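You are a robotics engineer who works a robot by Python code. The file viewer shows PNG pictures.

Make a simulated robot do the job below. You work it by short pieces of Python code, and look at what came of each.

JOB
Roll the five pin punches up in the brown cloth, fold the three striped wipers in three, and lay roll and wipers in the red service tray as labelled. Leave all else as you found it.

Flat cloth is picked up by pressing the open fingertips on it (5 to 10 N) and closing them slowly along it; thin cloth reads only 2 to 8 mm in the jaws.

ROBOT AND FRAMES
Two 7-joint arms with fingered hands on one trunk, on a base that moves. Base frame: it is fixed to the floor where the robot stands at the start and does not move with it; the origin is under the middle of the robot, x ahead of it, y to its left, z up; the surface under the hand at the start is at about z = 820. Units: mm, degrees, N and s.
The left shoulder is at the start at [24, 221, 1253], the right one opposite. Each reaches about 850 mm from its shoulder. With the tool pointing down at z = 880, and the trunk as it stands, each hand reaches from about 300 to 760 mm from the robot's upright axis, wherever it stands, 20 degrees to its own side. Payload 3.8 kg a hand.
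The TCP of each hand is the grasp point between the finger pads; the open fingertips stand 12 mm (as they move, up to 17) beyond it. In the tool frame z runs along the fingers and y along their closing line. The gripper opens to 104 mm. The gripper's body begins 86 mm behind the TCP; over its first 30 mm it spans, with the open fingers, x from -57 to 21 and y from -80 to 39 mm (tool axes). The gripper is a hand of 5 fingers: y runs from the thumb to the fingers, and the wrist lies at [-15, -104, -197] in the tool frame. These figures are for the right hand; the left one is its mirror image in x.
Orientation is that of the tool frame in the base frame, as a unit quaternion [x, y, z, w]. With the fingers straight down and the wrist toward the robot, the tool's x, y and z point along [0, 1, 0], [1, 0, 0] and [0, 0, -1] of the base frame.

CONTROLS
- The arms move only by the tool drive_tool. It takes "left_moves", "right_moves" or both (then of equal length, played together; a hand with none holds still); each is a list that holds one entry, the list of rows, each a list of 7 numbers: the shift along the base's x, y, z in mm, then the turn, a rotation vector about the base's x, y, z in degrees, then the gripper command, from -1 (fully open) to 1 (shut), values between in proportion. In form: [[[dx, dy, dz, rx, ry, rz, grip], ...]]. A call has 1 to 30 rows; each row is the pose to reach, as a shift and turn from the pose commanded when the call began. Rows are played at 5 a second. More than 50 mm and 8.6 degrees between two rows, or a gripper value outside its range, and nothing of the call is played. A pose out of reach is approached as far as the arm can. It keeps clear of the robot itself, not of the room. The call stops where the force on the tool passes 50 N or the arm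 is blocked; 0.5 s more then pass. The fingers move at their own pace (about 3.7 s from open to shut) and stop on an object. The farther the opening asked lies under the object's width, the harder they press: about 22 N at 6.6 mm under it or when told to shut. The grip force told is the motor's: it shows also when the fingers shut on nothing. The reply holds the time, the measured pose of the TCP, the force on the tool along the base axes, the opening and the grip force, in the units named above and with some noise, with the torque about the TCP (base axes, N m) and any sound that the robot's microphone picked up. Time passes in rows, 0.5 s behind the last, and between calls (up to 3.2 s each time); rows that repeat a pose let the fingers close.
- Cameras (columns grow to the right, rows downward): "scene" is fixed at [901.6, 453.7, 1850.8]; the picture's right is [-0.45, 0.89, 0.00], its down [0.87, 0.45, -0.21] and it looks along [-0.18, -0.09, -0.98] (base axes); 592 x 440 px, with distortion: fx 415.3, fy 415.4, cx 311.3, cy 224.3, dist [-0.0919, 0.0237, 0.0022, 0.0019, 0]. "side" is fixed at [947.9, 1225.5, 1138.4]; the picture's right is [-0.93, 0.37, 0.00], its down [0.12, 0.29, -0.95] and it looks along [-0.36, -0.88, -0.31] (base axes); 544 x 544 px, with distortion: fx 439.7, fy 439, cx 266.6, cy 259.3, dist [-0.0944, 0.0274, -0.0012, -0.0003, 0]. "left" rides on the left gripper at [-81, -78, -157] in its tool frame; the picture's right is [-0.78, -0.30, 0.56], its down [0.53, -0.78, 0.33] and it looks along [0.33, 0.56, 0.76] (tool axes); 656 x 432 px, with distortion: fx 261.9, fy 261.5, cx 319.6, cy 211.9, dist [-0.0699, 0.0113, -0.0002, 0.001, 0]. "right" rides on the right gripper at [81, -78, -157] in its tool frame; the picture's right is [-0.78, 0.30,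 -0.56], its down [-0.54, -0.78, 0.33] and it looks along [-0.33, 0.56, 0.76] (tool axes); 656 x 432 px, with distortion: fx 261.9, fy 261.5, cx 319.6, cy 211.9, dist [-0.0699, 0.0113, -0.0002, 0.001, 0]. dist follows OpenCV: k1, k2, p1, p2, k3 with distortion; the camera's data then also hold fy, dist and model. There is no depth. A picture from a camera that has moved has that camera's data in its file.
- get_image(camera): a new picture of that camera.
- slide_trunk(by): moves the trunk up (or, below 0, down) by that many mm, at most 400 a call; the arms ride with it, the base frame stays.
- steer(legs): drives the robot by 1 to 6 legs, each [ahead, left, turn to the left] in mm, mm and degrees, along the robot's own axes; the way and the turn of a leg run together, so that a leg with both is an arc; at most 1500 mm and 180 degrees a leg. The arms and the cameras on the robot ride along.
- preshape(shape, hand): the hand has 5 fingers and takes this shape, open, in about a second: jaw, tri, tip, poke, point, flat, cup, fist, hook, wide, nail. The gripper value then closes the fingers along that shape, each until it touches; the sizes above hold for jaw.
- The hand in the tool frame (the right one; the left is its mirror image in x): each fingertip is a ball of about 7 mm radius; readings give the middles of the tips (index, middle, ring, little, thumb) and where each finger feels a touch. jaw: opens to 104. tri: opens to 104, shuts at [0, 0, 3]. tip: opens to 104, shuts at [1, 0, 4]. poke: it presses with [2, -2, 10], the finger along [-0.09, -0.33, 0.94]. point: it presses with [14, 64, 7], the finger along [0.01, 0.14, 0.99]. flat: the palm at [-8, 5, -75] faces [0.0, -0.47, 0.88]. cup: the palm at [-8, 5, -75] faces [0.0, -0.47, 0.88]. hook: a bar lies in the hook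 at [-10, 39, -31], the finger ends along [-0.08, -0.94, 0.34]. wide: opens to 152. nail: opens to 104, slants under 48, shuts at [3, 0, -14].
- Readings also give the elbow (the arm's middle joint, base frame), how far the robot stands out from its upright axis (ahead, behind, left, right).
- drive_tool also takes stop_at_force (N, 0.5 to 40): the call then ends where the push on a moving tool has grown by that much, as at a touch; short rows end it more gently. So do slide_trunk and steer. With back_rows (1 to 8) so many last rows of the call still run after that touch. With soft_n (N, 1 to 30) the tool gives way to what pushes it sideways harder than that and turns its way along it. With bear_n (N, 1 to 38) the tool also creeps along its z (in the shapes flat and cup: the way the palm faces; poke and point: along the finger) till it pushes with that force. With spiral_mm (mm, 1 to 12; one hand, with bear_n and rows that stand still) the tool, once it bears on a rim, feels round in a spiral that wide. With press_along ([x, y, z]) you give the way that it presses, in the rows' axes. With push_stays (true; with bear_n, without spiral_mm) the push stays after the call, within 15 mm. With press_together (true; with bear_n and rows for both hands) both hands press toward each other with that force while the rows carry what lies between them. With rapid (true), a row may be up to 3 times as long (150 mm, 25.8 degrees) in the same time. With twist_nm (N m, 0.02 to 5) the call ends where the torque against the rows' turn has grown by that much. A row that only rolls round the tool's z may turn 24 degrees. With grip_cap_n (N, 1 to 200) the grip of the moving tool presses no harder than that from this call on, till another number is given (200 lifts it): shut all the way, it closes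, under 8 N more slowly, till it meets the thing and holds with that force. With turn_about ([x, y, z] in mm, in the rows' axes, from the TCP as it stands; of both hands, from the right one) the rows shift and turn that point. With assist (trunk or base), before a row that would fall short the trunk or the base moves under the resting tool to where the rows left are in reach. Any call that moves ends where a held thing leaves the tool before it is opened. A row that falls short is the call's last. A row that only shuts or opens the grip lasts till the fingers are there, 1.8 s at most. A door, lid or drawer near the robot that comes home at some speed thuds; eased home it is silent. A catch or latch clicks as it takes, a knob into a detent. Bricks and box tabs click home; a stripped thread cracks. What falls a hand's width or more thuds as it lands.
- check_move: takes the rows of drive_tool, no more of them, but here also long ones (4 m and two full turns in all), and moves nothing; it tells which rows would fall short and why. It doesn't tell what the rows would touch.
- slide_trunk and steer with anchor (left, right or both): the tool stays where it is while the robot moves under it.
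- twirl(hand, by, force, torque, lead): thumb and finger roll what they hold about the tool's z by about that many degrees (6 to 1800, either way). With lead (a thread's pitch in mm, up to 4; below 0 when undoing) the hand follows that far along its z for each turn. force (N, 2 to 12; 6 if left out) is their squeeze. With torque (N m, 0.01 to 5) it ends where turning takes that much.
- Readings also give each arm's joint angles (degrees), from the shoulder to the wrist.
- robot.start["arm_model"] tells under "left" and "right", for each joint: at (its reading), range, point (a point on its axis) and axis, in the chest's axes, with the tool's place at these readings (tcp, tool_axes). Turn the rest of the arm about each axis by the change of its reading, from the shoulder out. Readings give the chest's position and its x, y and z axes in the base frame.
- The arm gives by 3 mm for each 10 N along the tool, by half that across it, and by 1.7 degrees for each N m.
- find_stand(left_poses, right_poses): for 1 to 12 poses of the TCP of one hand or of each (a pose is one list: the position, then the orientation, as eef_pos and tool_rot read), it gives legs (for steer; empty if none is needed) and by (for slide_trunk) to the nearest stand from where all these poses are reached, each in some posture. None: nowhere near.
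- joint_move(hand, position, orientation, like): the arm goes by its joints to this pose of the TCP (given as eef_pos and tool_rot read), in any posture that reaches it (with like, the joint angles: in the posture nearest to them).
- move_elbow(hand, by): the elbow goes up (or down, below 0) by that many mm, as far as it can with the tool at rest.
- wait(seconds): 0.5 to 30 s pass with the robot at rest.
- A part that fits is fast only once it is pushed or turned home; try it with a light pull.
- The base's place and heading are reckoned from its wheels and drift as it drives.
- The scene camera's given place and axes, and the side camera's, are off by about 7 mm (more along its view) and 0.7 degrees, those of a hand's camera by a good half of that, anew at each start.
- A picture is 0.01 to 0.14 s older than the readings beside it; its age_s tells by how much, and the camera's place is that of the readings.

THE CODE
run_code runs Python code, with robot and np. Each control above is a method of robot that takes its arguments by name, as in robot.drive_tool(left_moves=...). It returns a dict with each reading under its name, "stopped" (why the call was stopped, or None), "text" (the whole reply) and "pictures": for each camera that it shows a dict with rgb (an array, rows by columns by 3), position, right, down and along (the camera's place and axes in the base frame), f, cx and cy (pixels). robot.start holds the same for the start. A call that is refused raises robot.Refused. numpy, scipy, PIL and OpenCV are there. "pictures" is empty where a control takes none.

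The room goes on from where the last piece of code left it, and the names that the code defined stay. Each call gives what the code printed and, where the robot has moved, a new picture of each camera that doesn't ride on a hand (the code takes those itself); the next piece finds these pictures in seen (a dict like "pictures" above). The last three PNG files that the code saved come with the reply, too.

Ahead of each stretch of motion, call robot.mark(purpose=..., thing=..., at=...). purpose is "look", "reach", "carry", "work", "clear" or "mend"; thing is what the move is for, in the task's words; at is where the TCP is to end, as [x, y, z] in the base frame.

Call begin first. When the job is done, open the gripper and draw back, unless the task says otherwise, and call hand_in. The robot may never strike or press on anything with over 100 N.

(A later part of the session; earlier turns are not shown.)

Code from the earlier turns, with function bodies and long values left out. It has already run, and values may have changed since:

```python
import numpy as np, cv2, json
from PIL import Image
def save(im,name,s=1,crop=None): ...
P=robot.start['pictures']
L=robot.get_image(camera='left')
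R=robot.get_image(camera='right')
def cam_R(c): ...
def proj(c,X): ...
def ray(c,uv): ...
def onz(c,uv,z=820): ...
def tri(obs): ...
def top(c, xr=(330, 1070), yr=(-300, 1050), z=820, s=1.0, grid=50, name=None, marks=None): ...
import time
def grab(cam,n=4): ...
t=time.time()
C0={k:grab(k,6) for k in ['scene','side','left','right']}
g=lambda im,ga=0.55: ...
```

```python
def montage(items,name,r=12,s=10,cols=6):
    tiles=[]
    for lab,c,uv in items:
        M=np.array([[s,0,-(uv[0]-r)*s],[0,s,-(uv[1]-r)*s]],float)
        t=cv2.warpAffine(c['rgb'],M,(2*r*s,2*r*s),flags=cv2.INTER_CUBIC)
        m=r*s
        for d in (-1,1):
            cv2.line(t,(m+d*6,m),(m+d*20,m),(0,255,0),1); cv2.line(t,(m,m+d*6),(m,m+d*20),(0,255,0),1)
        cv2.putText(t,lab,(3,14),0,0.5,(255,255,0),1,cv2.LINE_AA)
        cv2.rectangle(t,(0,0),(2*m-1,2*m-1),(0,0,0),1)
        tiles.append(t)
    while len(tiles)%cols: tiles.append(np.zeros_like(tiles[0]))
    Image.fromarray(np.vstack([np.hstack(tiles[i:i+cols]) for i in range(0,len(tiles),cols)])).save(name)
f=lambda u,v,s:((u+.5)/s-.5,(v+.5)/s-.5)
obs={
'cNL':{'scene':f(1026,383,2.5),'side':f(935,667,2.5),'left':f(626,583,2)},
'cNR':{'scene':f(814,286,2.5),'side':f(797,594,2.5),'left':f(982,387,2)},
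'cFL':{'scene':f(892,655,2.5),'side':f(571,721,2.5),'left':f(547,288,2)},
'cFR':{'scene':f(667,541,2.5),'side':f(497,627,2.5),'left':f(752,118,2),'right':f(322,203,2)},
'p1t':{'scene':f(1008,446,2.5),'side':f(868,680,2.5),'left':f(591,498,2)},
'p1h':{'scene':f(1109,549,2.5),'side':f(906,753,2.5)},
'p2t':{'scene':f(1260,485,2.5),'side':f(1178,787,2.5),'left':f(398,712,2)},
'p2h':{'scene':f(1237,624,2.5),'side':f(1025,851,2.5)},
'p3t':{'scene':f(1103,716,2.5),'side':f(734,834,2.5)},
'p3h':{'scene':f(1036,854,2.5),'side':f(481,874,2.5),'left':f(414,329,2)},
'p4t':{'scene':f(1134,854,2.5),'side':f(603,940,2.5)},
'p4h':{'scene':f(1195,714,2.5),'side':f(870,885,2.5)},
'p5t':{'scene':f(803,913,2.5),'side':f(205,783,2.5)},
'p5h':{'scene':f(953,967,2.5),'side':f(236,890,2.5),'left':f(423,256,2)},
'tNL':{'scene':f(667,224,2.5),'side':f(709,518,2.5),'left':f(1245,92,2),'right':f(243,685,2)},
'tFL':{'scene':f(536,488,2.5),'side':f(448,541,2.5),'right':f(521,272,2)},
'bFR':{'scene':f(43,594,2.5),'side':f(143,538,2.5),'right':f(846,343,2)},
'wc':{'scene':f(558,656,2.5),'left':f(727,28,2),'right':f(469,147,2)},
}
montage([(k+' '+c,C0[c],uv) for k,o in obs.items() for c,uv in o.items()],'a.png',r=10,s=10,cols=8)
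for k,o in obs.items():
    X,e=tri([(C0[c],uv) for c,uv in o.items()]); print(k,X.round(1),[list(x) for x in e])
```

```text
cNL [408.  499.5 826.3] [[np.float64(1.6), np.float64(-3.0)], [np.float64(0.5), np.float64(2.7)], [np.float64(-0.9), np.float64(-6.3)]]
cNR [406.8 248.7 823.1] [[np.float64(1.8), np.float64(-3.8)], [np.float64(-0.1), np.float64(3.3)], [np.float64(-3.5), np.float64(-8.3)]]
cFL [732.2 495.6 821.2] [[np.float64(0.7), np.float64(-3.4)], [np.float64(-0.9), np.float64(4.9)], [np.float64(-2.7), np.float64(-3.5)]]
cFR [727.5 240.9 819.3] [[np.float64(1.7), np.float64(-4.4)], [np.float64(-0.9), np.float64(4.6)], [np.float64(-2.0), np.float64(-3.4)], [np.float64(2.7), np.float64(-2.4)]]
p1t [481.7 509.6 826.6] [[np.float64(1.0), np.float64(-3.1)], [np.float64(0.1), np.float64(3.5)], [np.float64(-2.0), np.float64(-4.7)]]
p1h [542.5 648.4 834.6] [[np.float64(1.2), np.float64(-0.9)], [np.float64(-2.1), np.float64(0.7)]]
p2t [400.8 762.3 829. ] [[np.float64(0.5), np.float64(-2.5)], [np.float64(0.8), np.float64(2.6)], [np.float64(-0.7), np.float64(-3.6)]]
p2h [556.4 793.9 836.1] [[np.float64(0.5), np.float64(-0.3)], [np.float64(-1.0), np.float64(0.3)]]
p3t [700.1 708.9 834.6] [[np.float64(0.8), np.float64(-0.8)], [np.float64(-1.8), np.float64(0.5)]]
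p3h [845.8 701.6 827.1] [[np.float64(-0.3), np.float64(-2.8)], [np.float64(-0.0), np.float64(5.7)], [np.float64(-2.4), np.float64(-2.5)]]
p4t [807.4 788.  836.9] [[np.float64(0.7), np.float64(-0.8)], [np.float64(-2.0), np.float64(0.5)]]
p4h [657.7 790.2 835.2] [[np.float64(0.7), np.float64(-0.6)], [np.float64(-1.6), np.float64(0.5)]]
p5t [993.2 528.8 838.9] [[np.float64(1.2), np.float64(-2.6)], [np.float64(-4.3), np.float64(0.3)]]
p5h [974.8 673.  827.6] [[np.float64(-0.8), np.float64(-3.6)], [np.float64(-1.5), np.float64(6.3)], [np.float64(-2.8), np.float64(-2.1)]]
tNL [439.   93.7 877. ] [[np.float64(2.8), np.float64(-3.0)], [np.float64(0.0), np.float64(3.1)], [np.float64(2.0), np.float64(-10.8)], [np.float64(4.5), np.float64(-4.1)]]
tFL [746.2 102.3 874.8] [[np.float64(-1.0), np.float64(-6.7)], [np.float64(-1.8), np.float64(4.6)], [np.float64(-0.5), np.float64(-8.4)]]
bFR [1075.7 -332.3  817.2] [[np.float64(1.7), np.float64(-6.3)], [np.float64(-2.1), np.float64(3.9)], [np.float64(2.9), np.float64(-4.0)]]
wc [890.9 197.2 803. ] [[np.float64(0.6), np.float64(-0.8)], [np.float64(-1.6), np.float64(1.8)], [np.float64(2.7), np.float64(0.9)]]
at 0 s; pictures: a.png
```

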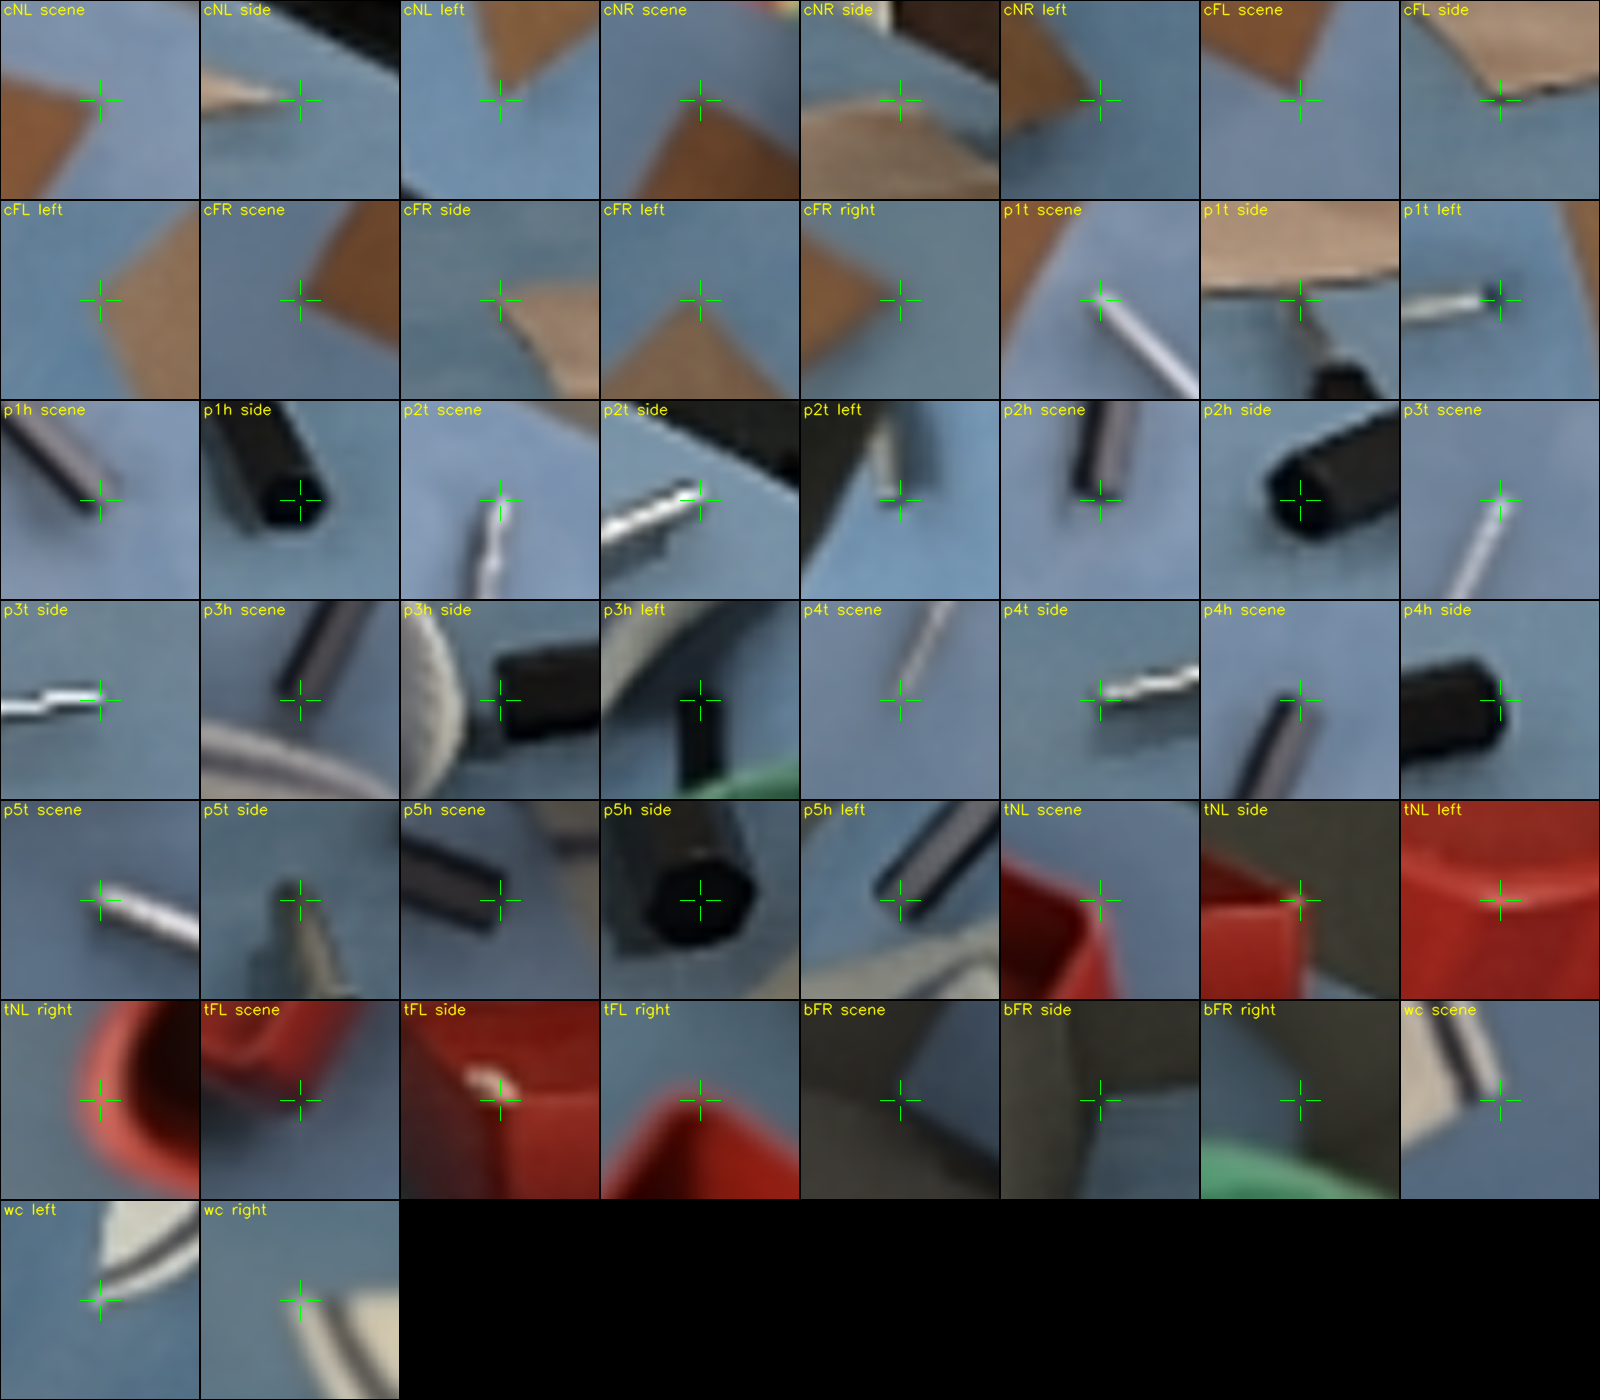

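```python
from scipy.spatial.transform import Rotation as Rot
from scipy.optimize import least_squares
np.set_printoptions(suppress=True,precision=1,linewidth=160)
CAL={k:np.zeros(6) for k in ['scene','side','left','right']}
def corr(c,name,p=None):
    p=CAL[name] if p is None else p
    R0=cam_R(c); u,_,vt=np.linalg.svd(R0); R0=u@vt
    R1=Rot.from_rotvec(np.radians(p[3:])).as_matrix()@R0
    d=dict(c); d['position']=np.array(c['position'])+R0.T@p[:3]; d['right'],d['down'],d['along']=R1
    return d
def tips(st,h):
    return np.array(st[h+'_eef_pos'])+Rot.from_quat(st[h+'_tool_rot']).apply(st[h+'_fingertips'])
obs['tFL'].pop('scene')
OBS=[(k,c,C0[c],np.array(uv),0.6) for k,o in obs.items() for c,uv in o.items()]
ZP={'cNL':1.5,'cNR':1.5,'cFL':1.5,'cFR':1.5,'bFR':0}
ZP.update({f'p{i}{e}':6.5 for i in range(1,6) for e in 'th'})
KNOWN={}
ZT=[820,3]
def BA(verbose=True):
    names=sorted({o[0] for o in OBS}); cams=list(CAL)
    X0=[]
    for n in names:
        oo=[(corr(o[2],o[1]),o[3]) for o in OBS if o[0]==n]
        X0.append(KNOWN[n][0] if n in KNOWN else (tri(oo)[0] if len(oo)>1 else onz(*oo[0])))
    x0=np.r_[np.concatenate([CAL[c] for c in cams]),820,np.ravel(X0)]
    def res(x,det=False):
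        r=[];X=dict(zip(names,x[25:].reshape(-1,3)));cp={c:x[6*i:6*i+6] for i,c in enumerate(cams)}
        E=[]
        for n,cn,c,uv,s in OBS:
            e=proj(corr(c,cn,cp[cn]),X[n])-uv; r+=list(e/s); E.append((n,cn,e))
        for c in cams:
            k=1 if c in('scene','side') else .6
            r+=list(cp[c]/(k*np.array([5,5,8,.5,.5,.5])))
        r.append((x[24]-ZT[0])/ZT[1])
        for n,z in ZP.items():
            if n in X: r.append((X[n][2]-x[24]-z)/1.0)
        for n,(p,s) in KNOWN.items():
            if n in X: r+=list((X[n]-p)/s)
        return (X,cp,E) if det else np.array(r)
    s=least_squares(res,x0,loss='soft_l1',f_scale=2)
    X,cp,E=res(s.x,True)
    for c in cams: CAL[c]=cp[c].copy()
    if verbose:
        print('table',s.x[24]); 
        for c in cams: print(c,np.round(cp[c],2).tolist())
        for n in names: print(n,X[n],[(cn,e.round(1).tolist()) for m,cn,e in E if m==n and np.abs(e).max()>1])
    return X
X=BA()
S=robot.start
it=[]
for h in ['left','right']:
    T=tips(S,h)
    for cn in ['scene','side',h]:
        for i in [0,1,4]:
            it.append((f'{h} {i} {cn}',C0[cn],proj(corr(C0[cn],cn),T[i])))
montage(it,'a.png',r=20,s=6,cols=6)
```

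```text
table 818.7436692800027
scene [-0.57, -5.11, 4.36, -0.44, -0.22, -0.81]
side [2.43, 3.25, -5.43, 0.35, -0.02, 0.0]
left [-0.11, -2.47, -2.58, -0.25, 0.08, 0.29]
right [-0.3, -1.33, -1.64, -0.13, -0.56, 0.01]
bFR [1067.2 -333.4  818.1] []
cFL [727.9 493.7 820.1] []
cFR [724.1 239.5 820.5] []
cNL [404.1 501.7 821.6] []
cNR [401.5 247.7 820.3] []
p1h [532.9 648.  825. ] []
p1t [477.9 509.8 824.6] []
p2h [547.8 794.5 825.6] []
p2t [398.1 765.9 825.4] []
p3h [843.4 699.5 825.1] []
p3t [692.8 707.4 824.5] []
p4h [650.1 789.9 824.9] []
p4t [801.8 785.5 825.1] []
p5h [972.5 670.1 825.5] []
p5t [988.5 521.7 825.7] []
tFL [738.2  93.5 874.8] []
tNL [436.7  94.7 875.4] [('scene', [0.2, 2.2])]
wc [876.4 195.4 819.7] []
at 0 s; pictures: a.png
```

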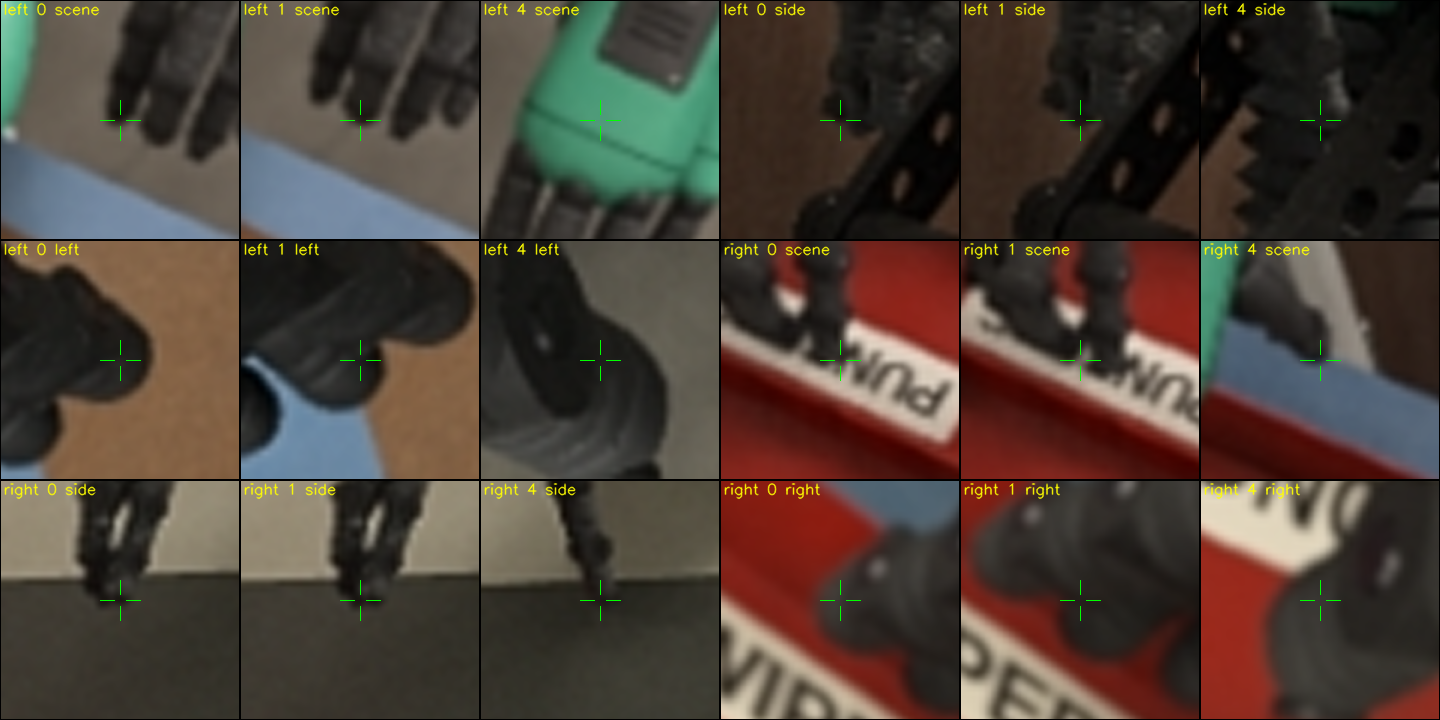

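```python
TL=tips(S,'left');TR=tips(S,'right')
def addk(n,P,cn,c,off,s=1.5):
    KNOWN[n]=(P,2.0); OBS.append((n,cn,c,proj(corr(c,cn),P)+np.array(off),s))
addk('l0',TL[0],'scene',C0['scene'],(0.3,-4)); addk('l1',TL[1],'scene',C0['scene'],(0.1,-1.7))
addk('r4',TR[4],'scene',C0['scene'],(-1.3,-3.6)); addk('r0',TR[0],'scene',C0['scene'],(-2,-3))
addk('r4',TR[4],'side',C0['side'],(0,-2)); addk('r0',TR[0],'side',C0['side'],(0,-2)); addk('l4',TL[4],'side',C0['side'],(0.5,-2.5))
X=BA()
cs,cd=corr(C0['scene'],'scene'),corr(C0['side'],'side')
print('scissor L',tri([(cs,f(838,185,2.5)),(cd,(300+425/5,1120/5))]))
print('scissor R',tri([(cs,f(675,130,2.5)),(cd,(300+205/5,1045/5))]))
print('table edge',onz(cs,[f(385,70,2.5),f(1443,546,2.5),f(900,292,2.5),f(600,935,2.5)],819))
QD=Rot.from_matrix(np.array([[0,1,0],[1,0,0],[0,0,-1]]).T)
def ori(yaw=0,pitch=0,roll=0):
    # yaw about base z; pitch>0: fingers lean forward (wrist goes back and down); roll about heading
    return Rot.from_euler('z',yaw,degrees=True)*Rot.from_euler('x',roll,degrees=True)*Rot.from_euler('y',-pitch,degrees=True)*QD
def pose(p,R): return list(map(float,p))+list(map(float,R.as_quat()))
for nm,pl in [('p5',[pose([978,610,830],ori(6))]),('p3',[pose([785,702,830],ori(90))]),('p2',[pose([490,783,830],ori(90))]),
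   ('all',[pose([978,610,830],ori(6)),pose([785,702,830],ori(90)),pose([490,783,830],ori(100)),pose([450,380,830],ori(0))])]:
    r=robot.find_stand(left_poses=pl); print(nm,r['text'])
```

```text
table 816.3401982130528
scene [-0.6, -3.5, 9.15, -0.36, -0.29, -0.78]
side [1.73, 5.79, -5.11, 0.4, -0.0, -0.01]
left [-0.74, -2.25, 1.8, -0.26, 0.1, 0.3]
right [-2.42, -3.17, 1.28, -0.18, -0.44, 0.01]
bFR [1068.1 -328.6  815.6] []
cFL [729.7 495.6 817.7] []
cFR [726.  242.  818.1] []
cNL [406.5 503.6 819.1] []
cNR [403.9 249.9 817.7] []
l0 [418.2 390.1 972.1] [('scene', [-0.3, 1.6])]
l1 [420.5 406.7 970.6] []
l4 [302.  396.  974.1] []
p1h [535.  649.5 822.6] []
p1t [480.2 511.7 822.1] []
p2h [549.8 795.7 823.2] []
p2t [400.4 767.2 823. ] []
p3h [844.8 700.9 822.8] []
p3t [694.5 708.8 822.2] []
p4h [651.8 791.1 822.5] []
p4t [803.2 786.7 822.8] []
p5h [973.6 671.6 823.2] []
p5t [989.6 523.6 823.4] []
r0 [ 591.    17.7 1021.7] []
r4 [ 474.1   11.4 1023.3] []
tFL [740.1  96.1 872.1] []
tNL [439.   97.  872.5] [('scene', [0.1, 1.9])]
wc [877.9 198.1 817.5] []
scissor L (array([238.7, 241.8, 822.7]), [array([ 12.9, -10. ]), array([-15.6,   5. ])])
scissor R (array([260.1,  43.8, 829. ]), [array([ 11.5, -10.2]), array([-13.3,   3.8])])
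table edge [[ 370.1 -322.8  819. ]
 [ 371.7  969.6  819. ]
 [ 370.4  338.9  819. ]
 [1094.9  361.2  819. ]]
p5 legs: [[300.0, 300.0, 0.0]]
by: -200.0
p3 legs: [[225.0, 225.0, 0.0]]
by: -200.0
p2 legs: [[75.0, 75.0, 0.0]]
by: -200.0
all legs: [[150.0, 525.0, 0.0], [0.0, 0.0, -90.0]]
by: 0.0
at 0 s; pictures: scene, side
```

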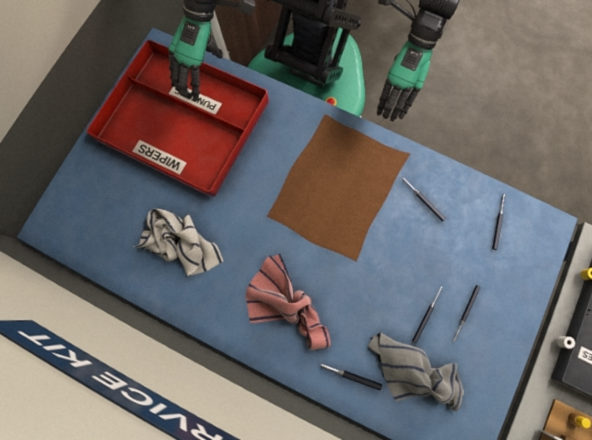

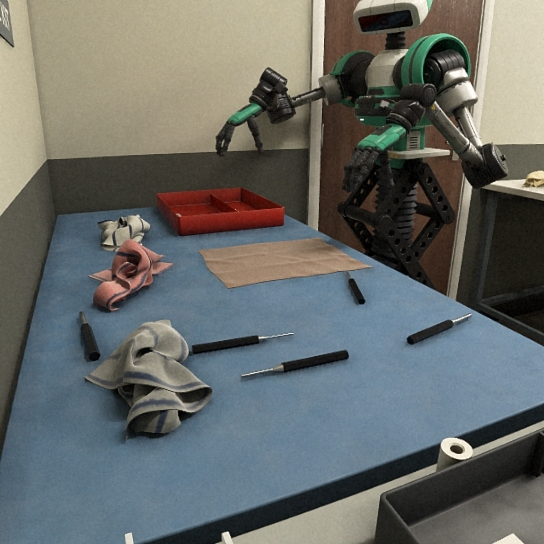

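```python
def ony(c,uv,y):
    d=ray(c,uv)[0]; return c['position']+d*(y-c['position'][1])/d[1]
for y in (70,100,130): print(y,ony(cd,(300+375/5,1120/5),y),ony(cd,(300+190/5,1045/5),-y),ony(cd,(300+770/5,1090/5),y), 'plate',ony(cd,(300+540/5,775/5),y),ony(cd,(300+750/5,760/5),y))
print('chest front',ony(cd,(300+275/5,550/5),0))
AM=robot.start['arm_model']
def fk(h,q,full=False):
    m=AM[h]; R=np.eye(3); t=np.zeros(3); pts=[];axs=[]
    for i in range(7):
        a=np.array(m['axis'][i]);a/=np.linalg.norm(a);p=np.array(m['point'][i])
        pts.append(R@p+t);axs.append(R@a)
        Ri=Rot.from_rotvec(a*np.radians(q[i]-m['at'][i])).as_matrix()
        t=t+R@(p-Ri@p); R=R@Ri
    P=R@np.array(m['tcp'])+t; RR=R@np.array(m['tool_axes']).T
    return (P,RR,np.array(pts),np.array(axs)) if full else (P,RR)
def ik(h,P,R,chest,q0,margin=3,it=60,CR=None):
    CR=np.array(S['chest axes']).T if CR is None else CR
    Pc=CR.T@(np.array(P,float)-chest); Rc=CR.T@R.as_matrix()
    rg=np.array(AM[h]['range']); lo=rg[:,0]+margin; hi=rg[:,1]-margin
    q=np.clip(np.array(q0,float),lo,hi)
    for k in range(it):
        p,r,pts,axs=fk(h,q,True)
        e=np.r_[Pc-p,Rot.from_matrix(Rc@r.T).as_rotvec()*200]
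        if np.linalg.norm(e)<0.5: break
        J=np.vstack([np.cross(axs,p-pts).T,axs.T*200])
        n=np.linalg.norm(e); e2=e*min(1,80/n)
        free=np.ones(7,bool)
        for _ in range(3):
            Jf=J*free; dq=np.degrees(Jf.T@np.linalg.solve(Jf@Jf.T+100*np.eye(6),e2))
            bad=((q<=lo)&(dq<0))|((q>=hi)&(dq>0))
            if not (bad&free).any(): break
            free&=~bad
        q=np.clip(q+dq,lo,hi)
    p,r,pts,axs=fk(h,q,True)
    e=np.r_[Pc-p,Rot.from_matrix(Rc@r.T).as_rotvec()*200]
    return q,np.linalg.norm(e),pts@CR.T+chest
ch0=np.array(S['chest position'])
qL=np.array(S['left_joint angles']);qR=np.array(S['right_joint angles'])
for dz in (0,-100,-200):
  for pitch in (0,20):
    out=[]
    for x in range(200,901,50):
        q,e,pts=ik('left',[x,221,828],ori(0,pitch),ch0+[0,0,dz],qL)
        out.append(f'{x}:{"ok" if e<2 else "--"}({pts[3][2]:.0f},{q[5]:.0f})')
    print(dz,pitch,' '.join(out))
```

```text
70 [ 94.8  70.  783.4] [153.7 -70.  810. ] [-252.    70.   774.3] plate [ -15.3   70.  1004. ] [-194.9   70.  1010.1]
100 [116.8 100.  792.5] [ 135.3 -100.   802.5] [-221.   100.   783.6] plate [   9.6  100.  1007.4] [-165.4  100.  1013.3]
130 [138.9 130.  801.5] [ 117. -130.  795.] [-190.   130.   792.9] plate [  34.5  130.  1010.8] [-135.8  130.  1016.5]
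chest front [ 151.1    0.  1141.9]
0 0 200:--(1088,-41) 250:--(1041,-55) 300:ok(1006,-61) 350:ok(983,-66) 400:ok(971,-68) 450:ok(969,-69) 500:ok(974,-68) 550:ok(987,-65) 600:ok(1007,-62) 650:ok(1038,-56) 700:ok(1104,-44) 750:--(1072,-50) 800:--(1208,28) 850:--(1077,50) 900:--(1167,24)
0 20 200:--(1112,-29) 250:ok(1093,-20) 300:ok(1048,-27) 350:ok(1011,-33) 400:ok(984,-37) 450:ok(968,-40) 500:ok(961,-41) 550:ok(963,-41) 600:ok(974,-39) 650:ok(994,-36) 700:ok(1027,-30) 750:ok(1123,-12) 800:--(1201,1) 850:--(1121,2) 900:--(1107,17)
-100 0 200:--(901,-87) 250:--(871,-97) 300:--(867,-92) 350:--(877,-86) 400:ok(880,-86) 450:ok(884,-85) 500:ok(894,-83) 550:ok(908,-80) 600:ok(928,-76) 650:ok(955,-71) 700:ok(999,-63) 750:--(1057,-51) 800:--(1122,-39) 850:--(980,79) 900:--(999,-59)
-100 20 200:--(1013,-42) 250:--(1010,-23) 300:--(955,-24) 350:--(901,-47) 400:ok(880,-55) 450:ok(868,-58) 500:ok(867,-59) 550:ok(873,-58) 600:ok(886,-55) 650:ok(905,-52) 700:ok(933,-46) 750:ok(977,-38) 800:--(1070,-15) 850:--(1028,-18) 900:--(1196,-3)
-200 0 200:--(859,-112) 250:--(857,-112) 300:--(834,-112) 350:--(796,-112) 400:ok(806,-103) 450:ok(817,-100) 500:ok(830,-97) 550:ok(845,-93) 600:ok(865,-88) 650:ok(892,-83) 700:ok(931,-75) 750:ok(1026,-58) 800:--(1112,-39) 850:--(1256,27) 900:--(941,-72)
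-200 20 200:--(916,-58) 250:--(824,-69) 300:--(760,-99) 350:--(761,-97) 400:--(764,-85) 450:ok(779,-78) 500:ok(787,-76) 550:ok(798,-74) 600:ok(814,-70) 650:ok(834,-66) 700:ok(860,-60) 750:ok(898,-52) 800:ok(973,-39) 850:--(1009,-23) 900:--(975,32)
at 0 s; pictures: none, as the robot has not moved
```

```python
PU={}
for i in range(1,6):
    h,t=X[f'p{i}h'],X[f'p{i}t']; d=(t-h)[:2]; L_=np.linalg.norm(d); d/=L_
    PU[i]=dict(h=h[:2],d=d,g=h[:2]+58*d,ang=np.degrees(np.arctan2(d[1],d[0])))
    print(i,L_,PU[i]['g'],PU[i]['ang'])
def torob(P,R,b):
    Z=Rot.from_euler('z',-b[2],degrees=True)
    return Z.apply(np.array(P,float)-[b[0],b[1],0]),Z*R
def rows_to(st,h,P,R,g=-1):
    P0=np.array(st[h+'_eef_pos']);R0=Rot.from_quat(st[h+'_tool_rot'])
    return list(map(float,np.r_[np.array(P)-P0,np.degrees((R*R0.inv()).as_rotvec()),g]))
def chk(h,P,R,b,dz=0):
    p,r=torob(P,R,b); p=p-[0,0,dz]
    return robot.check_move(**{h+'_moves':[[rows_to(S,h,p,r)]]})
r=chk('left',[490,385,828],ori(0),(150,300,0)); print(r)
for b in [(150,450,0),(100,400,0),(70,420,0),(130,500,-20),(140,560,-35),(150,600,-60)]:
    print(b,chk('left',[490,385,828],ori(0),b)['text'])
```

```text
1 148.34439892648803 [513.6 595.6] -111.68058177728749
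2 152.095084410584 [492.8 784.8] -169.19586176642204
3 150.4663803212885 [786.9 703.9] 177.02277649015252
4 151.45632214846975 [709.8 789.4] -1.6778831630719688
5 148.8562075193327 [979.8 613.9] -83.84155192679866
{'stopped': None, 'text': 'every row is in reach\nleft fingertips at the last pose, as now bent (base frame): [[398.0, 79.0, 825.0], [399.0, 96.0, 824.0], [400.0, 113.0, 828.0], [397.0, 128.0, 847.0], [281.0, 85.0, 826.0]]', 'every row is in reach': '', 'left fingertips at the last pose, as now bent (base frame)': [[398.0, 79.0, 825.0], [399.0, 96.0, 824.0], [400.0, 113.0, 828.0], [397.0, 128.0, 847.0], [281.0, 85.0, 826.0]], 'pictures': {}}
(150, 450, 0) every row is in reach
left fingertips at the last pose, as now bent (base frame): [[398.0, -71.0, 825.0], [399.0, -54.0, 824.0], [400.0, -37.0, 828.0], [397.0, -22.0, 847.0], [281.0, -65.0, 826.0]]
(100, 400, 0) every row is in reach
left fingertips at the last pose, as now bent (base frame): [[448.0, -21.0, 825.0], [449.0, -4.0, 824.0], [450.0, 13.0, 828.0], [447.0, 28.0, 847.0], [331.0, -15.0, 826.0]]
(70, 420, 0) every row is in reach
left fingertips at the last pose, as now bent (base frame): [[478.0, -41.0, 825.0], [479.0, -24.0, 824.0], [480.0, -7.0, 828.0], [477.0, 8.0, 847.0], [361.0, -35.0, 826.0]]
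(130, 500, -20) every row is in reach
left fingertips at the last pose, as now bent (base frame): [[434.0, 29.0, 825.0], [429.0, 46.0, 824.0], [424.0, 62.0, 828.0], [416.0, 75.0, 847.0], [322.0, -5.0, 826.0]]
(140, 560, -35) every row is in reach
left fingertips at the last pose, as now bent (base frame): [[438.0, 86.0, 825.0], [429.0, 100.0, 824.0], [420.0, 115.0, 828.0], [409.0, 125.0, 847.0], [338.0, 23.0, 826.0]]
(150, 600, -60) every row is in reach
left fingertips at the last pose, as now bent (base frame): [[390.0, 234.0, 825.0], [376.0, 243.0, 824.0], [361.0, 253.0, 828.0], [347.0, 258.0, 847.0], [326.0, 136.0, 826.0]]
at 0 s; pictures: scene, side
```

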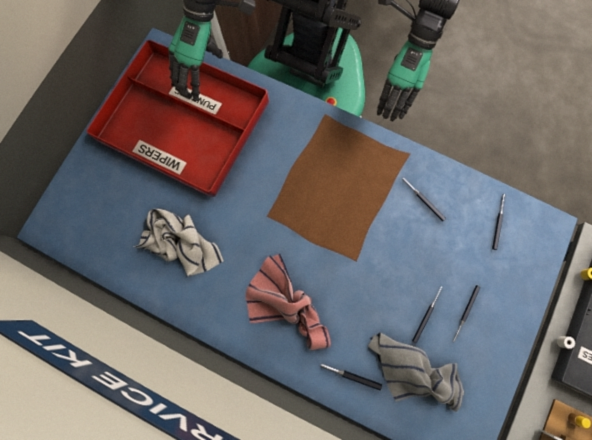

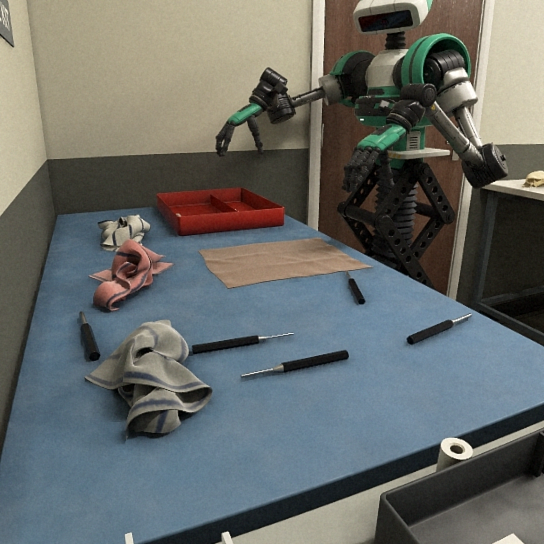

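```python
G={1:(PU[1]['g'],PU[1]['ang']+90),2:(PU[2]['g'],PU[2]['ang']+90),3:(PU[3]['g'],PU[3]['ang']+90-360),4:(PU[4]['g'],PU[4]['ang']+90),'4b':(PU[4]['g'],PU[4]['ang']-90),5:(PU[5]['g'],PU[5]['ang']+90)}
for b in [(150,480,-25),(140,500,-35),(140,520,-45),(150,560,-60)]:
    print(b)
    for k,(g_,yw) in list(G.items())+[('pl',((480,385),0))]:
        t=chk('left',[*g_,815],ori(yw),b)['text'].split('\nleft fingertips')[0]
        p,r=torob([*g_,815],ori(yw),b); q,e,pts=ik('left',p,r,ch0,qL)
        print('  ',k,round(yw),t[:330].replace('\n',' | '),q.round(0),round(e),pts[3].round(0))
```

```text
(150, 480, -25)
   1 -22 every row is in reach [-40.   3.   9. 136.   9. -57.  -1.] 0 [-153.  241. 1019.]
   2 -79 every row is in reach [-43.  22.  44. 113.  80. -82. -85.] 0 [-149.  349. 1053.]
   3 -93 every row is in reach [  41.   41.   -8.   35.   74.  -86. -101.] 0 [ 185.  408. 1094.]
   4 88 every row is in reach [ 15.   7.  26.  87. -37. -97.  81.] 0 [111. 268. 977.]
   4b -92 every row is in reach [ 10.  48.  11.  60.  82. -88. -98.] 0 [  76.  443. 1068.]
   5 6 left hand would fall short: row 1 (row 1: the arm is stretched; short by 34.0 mm and 3.0 degrees; the last pose is in reach with the trunk moved by -150.0 mm; with assist the robot looks for a place from which the rows are in reach) [ 66.  19. -10.  18.   5. -36.  21.] 102 [ 284.  313. 1152.]
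   pl 0 every row is in reach [-17.  -6. -33. 116. -44. -78.  51.] 0 [-51. 176. 972.]
(140, 500, -35)
   1 -22 every row is in reach [-45.  -3.  14. 139.   7. -54.   2.] 0 [-174.  211. 1036.]
   2 -79 every row is in reach [-49.  13.  51. 115.  82. -80. -86.] 0 [-186.  308. 1066.]
   3 -93 every row is in reach [ 21.  48.   6.  48.  79. -85. -96.] 0 [ 113.  439. 1078.]
   4 88 every row is in reach [ 10.   7.  36.  93. -36. -98.  80.] 0 [ 83. 274. 970.]
   4b -92 every row is in reach [ -9.  47.  30.  67.  84. -88. -96.] 0 [  11.  446. 1065.]
   5 6 left hand would fall short: row 1 (row 1: the arm is stretched; short by 14.0 mm and 2.0 degrees; the last pose is in reach with the trunk moved by -150.0 mm; with assist the robot looks for a place from which the rows are in reach) [ 64.  28.  -4.   6.   6. -35.  19.] 16 [ 265.  355. 1153.]
   pl 0 every row is in reach [-18.  -6. -27. 118. -45. -81.  55.] 0 [-52. 178. 972.]
(140, 520, -45)
   1 -22 every row is in reach [-51. -12.  19. 141.   7. -49.   3.] 1 [-193.  168. 1061.]
   2 -79 every row is in reach [-56.   2.  57. 117.  85. -77. -89.] 0 [-216.  257. 1087.]
   3 -93 every row is in reach [ -2.  49.  27.  59.  82. -84. -92.] 0 [  36.  449. 1068.]
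   4 88 every row is in reach [  4.   5.  47.  99. -35. -99.  79.] 0 [ 50. 270. 964.]
   4b -92 every row is in reach [-25.  41.  48.  73.  84. -88. -96.] 0 [ -55.  428. 1060.]
   5 6 every row is in reach [ 42.  34.  14.  32.   3. -46.  21.] 0 [ 197.  392. 1089.]
   pl 0 every row is in reach [-20.  -7. -22. 121. -46. -82.  59.] 0 [-62. 175. 976.]
(150, 560, -60)
   1 -22 left hand would fall short: row 1 (row 1: joint 4 at its end (1 is at the shoulder); short by 168.0 mm and 23.0 degrees; another posture of the arm reaches the last pose; with assist the robot looks for a place from which the rows are in reach) [-61. -20.  19. 141.   1. -38.  15.] 14 [-214.  130. 1106.]
   2 -79 every row is in reach [-63. -15.  61. 119.  89. -73. -94.] 0 [-233.  169. 1120.]
   3 -93 every row is in reach [-26.  38.  54.  72.  83. -84. -89.] 0 [ -65.  420. 1056.]
   4 88 every row is in reach [  -4.    0.   62.  107.  -32. -100.   80.] 0 [  4. 248. 961.]
   4b -92 every row is in reach [-41.  26.  65.  82.  87. -87. -95.] 0 [-140.  373. 1062.]
   5 6 every row is in reach [ 16.  36.  37.  56.   5. -56.  23.] 0 [  97.  408. 1039.]
   pl 0 every row is in reach [-23. -10. -15. 123. -49. -85.  66.] 0 [-73. 165. 981.]
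at 0 s; pictures: scene, side
```

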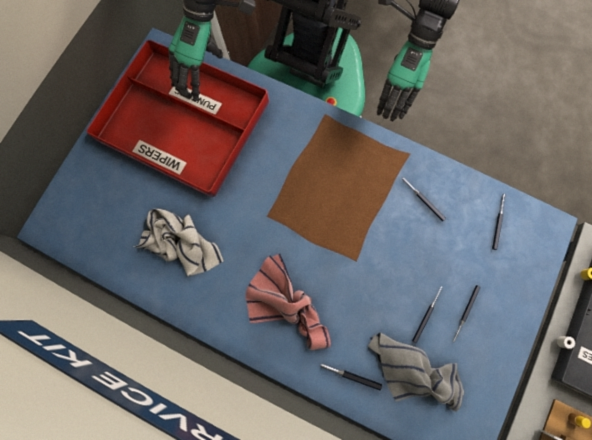

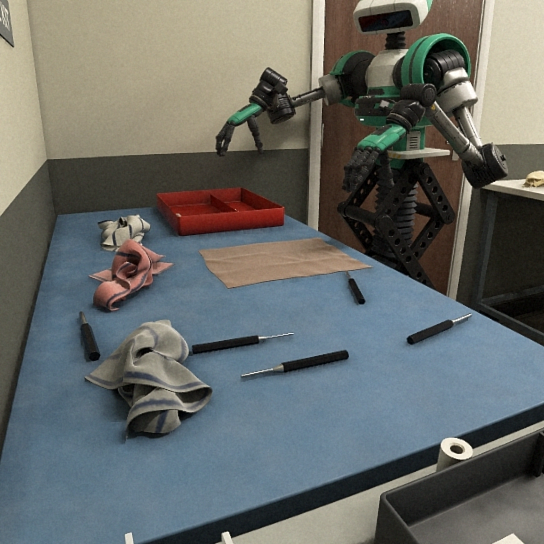

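```python
for z in (750,820,900): print(z,onz(cd,[(300+905/5,935/5),(300+1218/5,1000/5),(300+1218/5,900/5)],z))
print('floor',onz(cd,[(300+890/5,1510/5)],200))
cl=corr(C0['left'],'left')
print('under bench', onz(cl,[f(1415,345,2.2),f(1440,370,2.2),f(690,790,2.2),f(460,835,2.2),f(380,915,2.2),f(1250,720,2.2),f(1200,800,2.2)],0))
print(onz(cl,[f(1415,345,2.2),f(690,790,2.2),f(460,835,2.2),f(1250,800,2.2),f(1440,640,2.2)],200))
save(g(C0['left']['rgb']),'a.png',5,crop=(120,270,400,432))
```

```text
750 [[-1046.8  -531.5   750. ]
 [-1043.7  -141.7   750. ]
 [-1683.7  -608.5   750. ]]
820 [[ -683.5  -210.4   820. ]
 [ -680.9   108.4   820. ]
 [-1204.5  -273.4   820. ]]
900 [[-268.3  156.6  900. ]
 [-266.4  394.3  900. ]
 [-656.8  109.6  900. ]]
floor [[-847.7 -261.   200. ]]
under bench [[ 550.3 -353.9    0. ]
 [ 502.4 -345.7    0. ]
 [ 424.7 1103.5    0. ]
 [ 539.8 1885.9    0. ]
 [ 423.7 2294.7    0. ]
 [ 199.3  155.3    0. ]
 [ 131.8  271.6    0. ]]
[[ 503.8 -235.7  200. ]
 [ 400.4  964.4  200. ]
 [ 495.2 1608.6  200. ]
 [ 143.3  234.5  200. ]
 [ 217.9  -17.3  200. ]]
at 0 s; pictures: a.png
```

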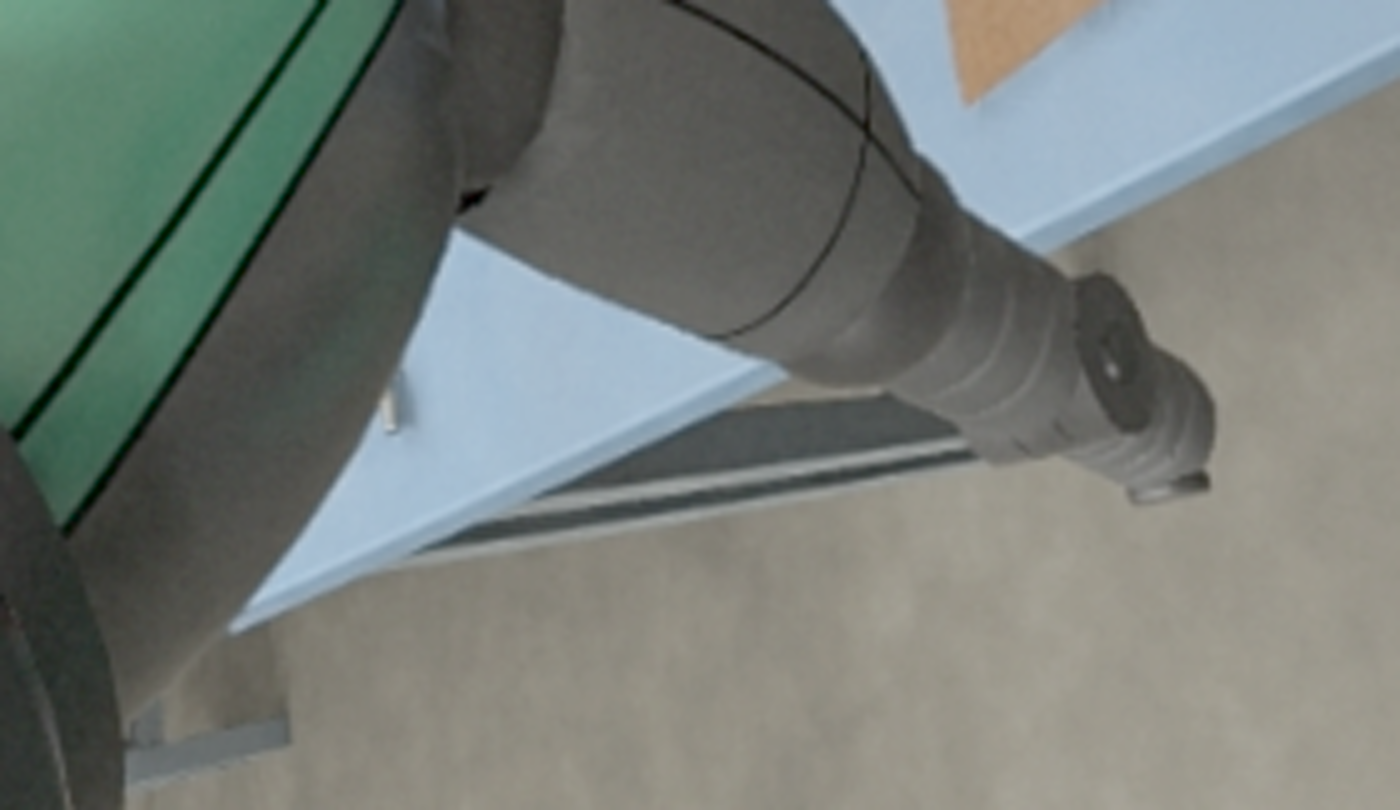

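```python
ST=dict(robot.start)
def upd(r,show=True,keys=None):
    for k,v in r.items():
        if k not in('pictures',): ST[k]=v
    if show:
        print('\n'.join(l for l in r['text'].split('\n') if keys is None or any(k in l for k in keys) or ':' not in l))
        if r.get('stopped'): print('STOPPED',r['stopped'])
    return r
def leg_to(x,y,hd):
    bx,by,bh=ST['robot x, y, heading']; th=np.radians(hd-bh)
    d=Rot.from_euler('z',-bh-np.degrees(th)/2,degrees=True).apply([x-bx,y-by,0])/np.sinc(th/2/np.pi)
    return [float(d[0]),float(d[1]),float(hd-bh)]
lg=leg_to(135,520,-45); print(lg)
robot.mark(purpose='reach',thing='pin punches',at=[671,544,975])
r=upd(robot.steer(legs=[lg]))
```

```text
[-76.42549492019545, 542.9359870683113, -44.8]
clock: 4.2
left_eef_pos: [661.2, 548.5, 975.5]
left_tool_rot: [0.919, 0.395, -0.002, -0.004]
left_wrist_force: [0.0, -0.1, -0.1]
left_ft_torque: [0.01, 0.01, 0.0]
left_opening: 103.7
left_grasp_force: 0.1
left_shape: jaw
left_fingertips: [[-5.5, 57.5, 3.2], [10.8, 58.7, 4.1], [28.0, 60.0, -0.7], [42.7, 55.9, -19.0], [-0.1, -59.7, 2.3]]
left_joint angles: [-13.4, 28.2, 33.3, 131.0, 42.7, -88.2, -3.2]
left_elbow: [368.3, 795.9, 1005.9]
right_eef_pos: [522.6, 151.4, 1024.1]
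right_tool_rot: [0.918, 0.396, -0.001, -0.002]
right_wrist_force: [0.2, 0.1, 0.0]
right_ft_torque: [0.0, 0.03, -0.02]
right_opening: 103.7
right_grasp_force: 0.1
right_shape: jaw
right_fingertips: [[6.0, 57.3, 3.1], [-10.5, 59.1, 3.9], [-27.0, 59.0, -0.5], [-43.1, 57.2, -18.9], [-0.1, -59.3, 2.2]]
right_joint angles: [69.6, 19.4, -68.5, 95.2, -145.0, 89.5, -115.4]
right_elbow: [136.9, 99.0, 1151.0]
trunk travel left (down, up): [-325.0, 131.0]
robot x, y, heading: [122.4, 511.1, -42.9]
stands out: [610.0, 330.0, 460.0, 360.0]
chest position: [114.8, 520.4, 1254.1]
chest axes: [[0.7254, -0.6867, -0.0471], [0.6875, 0.7262, 0.0009], [0.0336, -0.0331, 0.9989]]
at 4 s; pictures: scene, side
```

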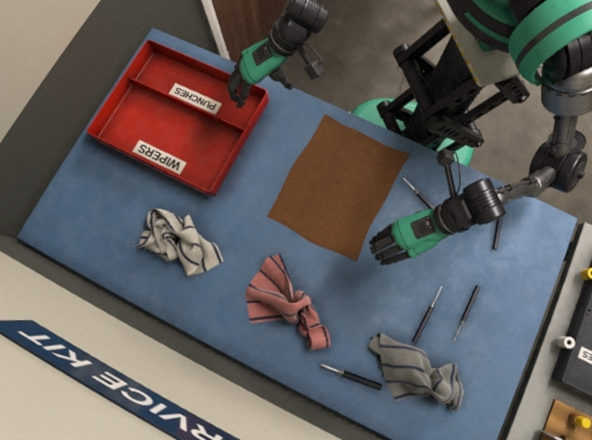

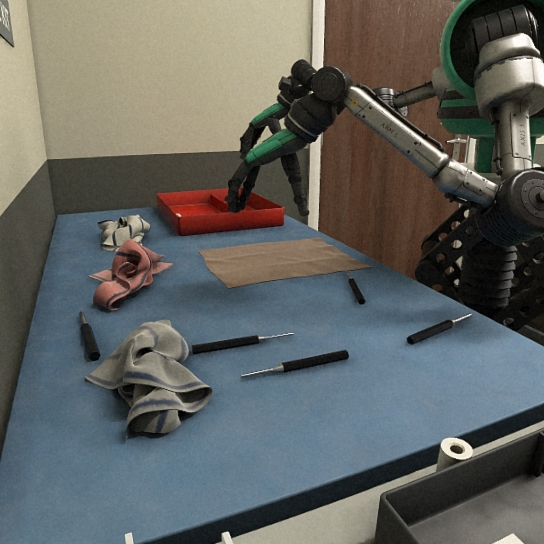

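```python
C1={k:grab(k,4) for k in ['scene','side','left','right']}
def overlay(c,pts,name,s=2,crop=None):
    im=cv2.resize(c['rgb'],None,fx=s,fy=s,interpolation=cv2.INTER_CUBIC)
    for n,p in pts.items():
        uv=(proj(c,p)+.5)*s-.5
        if -50<uv[0]<5000 and -50<uv[1]<5000:
            q=tuple(int(round(v)) for v in uv); cv2.circle(im,q,3,(0,255,0),1,cv2.LINE_AA); cv2.putText(im,str(n),(q[0]+5,q[1]-5),0,0.45,(255,255,0),1,cv2.LINE_AA)
    if crop: im=im[int(crop[1]*s):int(crop[3]*s),int(crop[0]*s):int(crop[2]*s)]
    Image.fromarray(im).save(name)
XS={k:v for k,v in X.items() if k not in KNOWN}
overlay(corr(C1['left'],'left'),XS,'a.png'); overlay(corr(C1['right'],'right'),XS,'b.png')
overlay(corr(C1['scene'],'scene'),{f'{h[0]}{i}':p for h in('left','right') for i,p in enumerate(tips(ST,h))},'c.png',s=4,crop=(200,0,560,300))
```

```text
at 4 s; pictures: a.png, b.png, c.png
```

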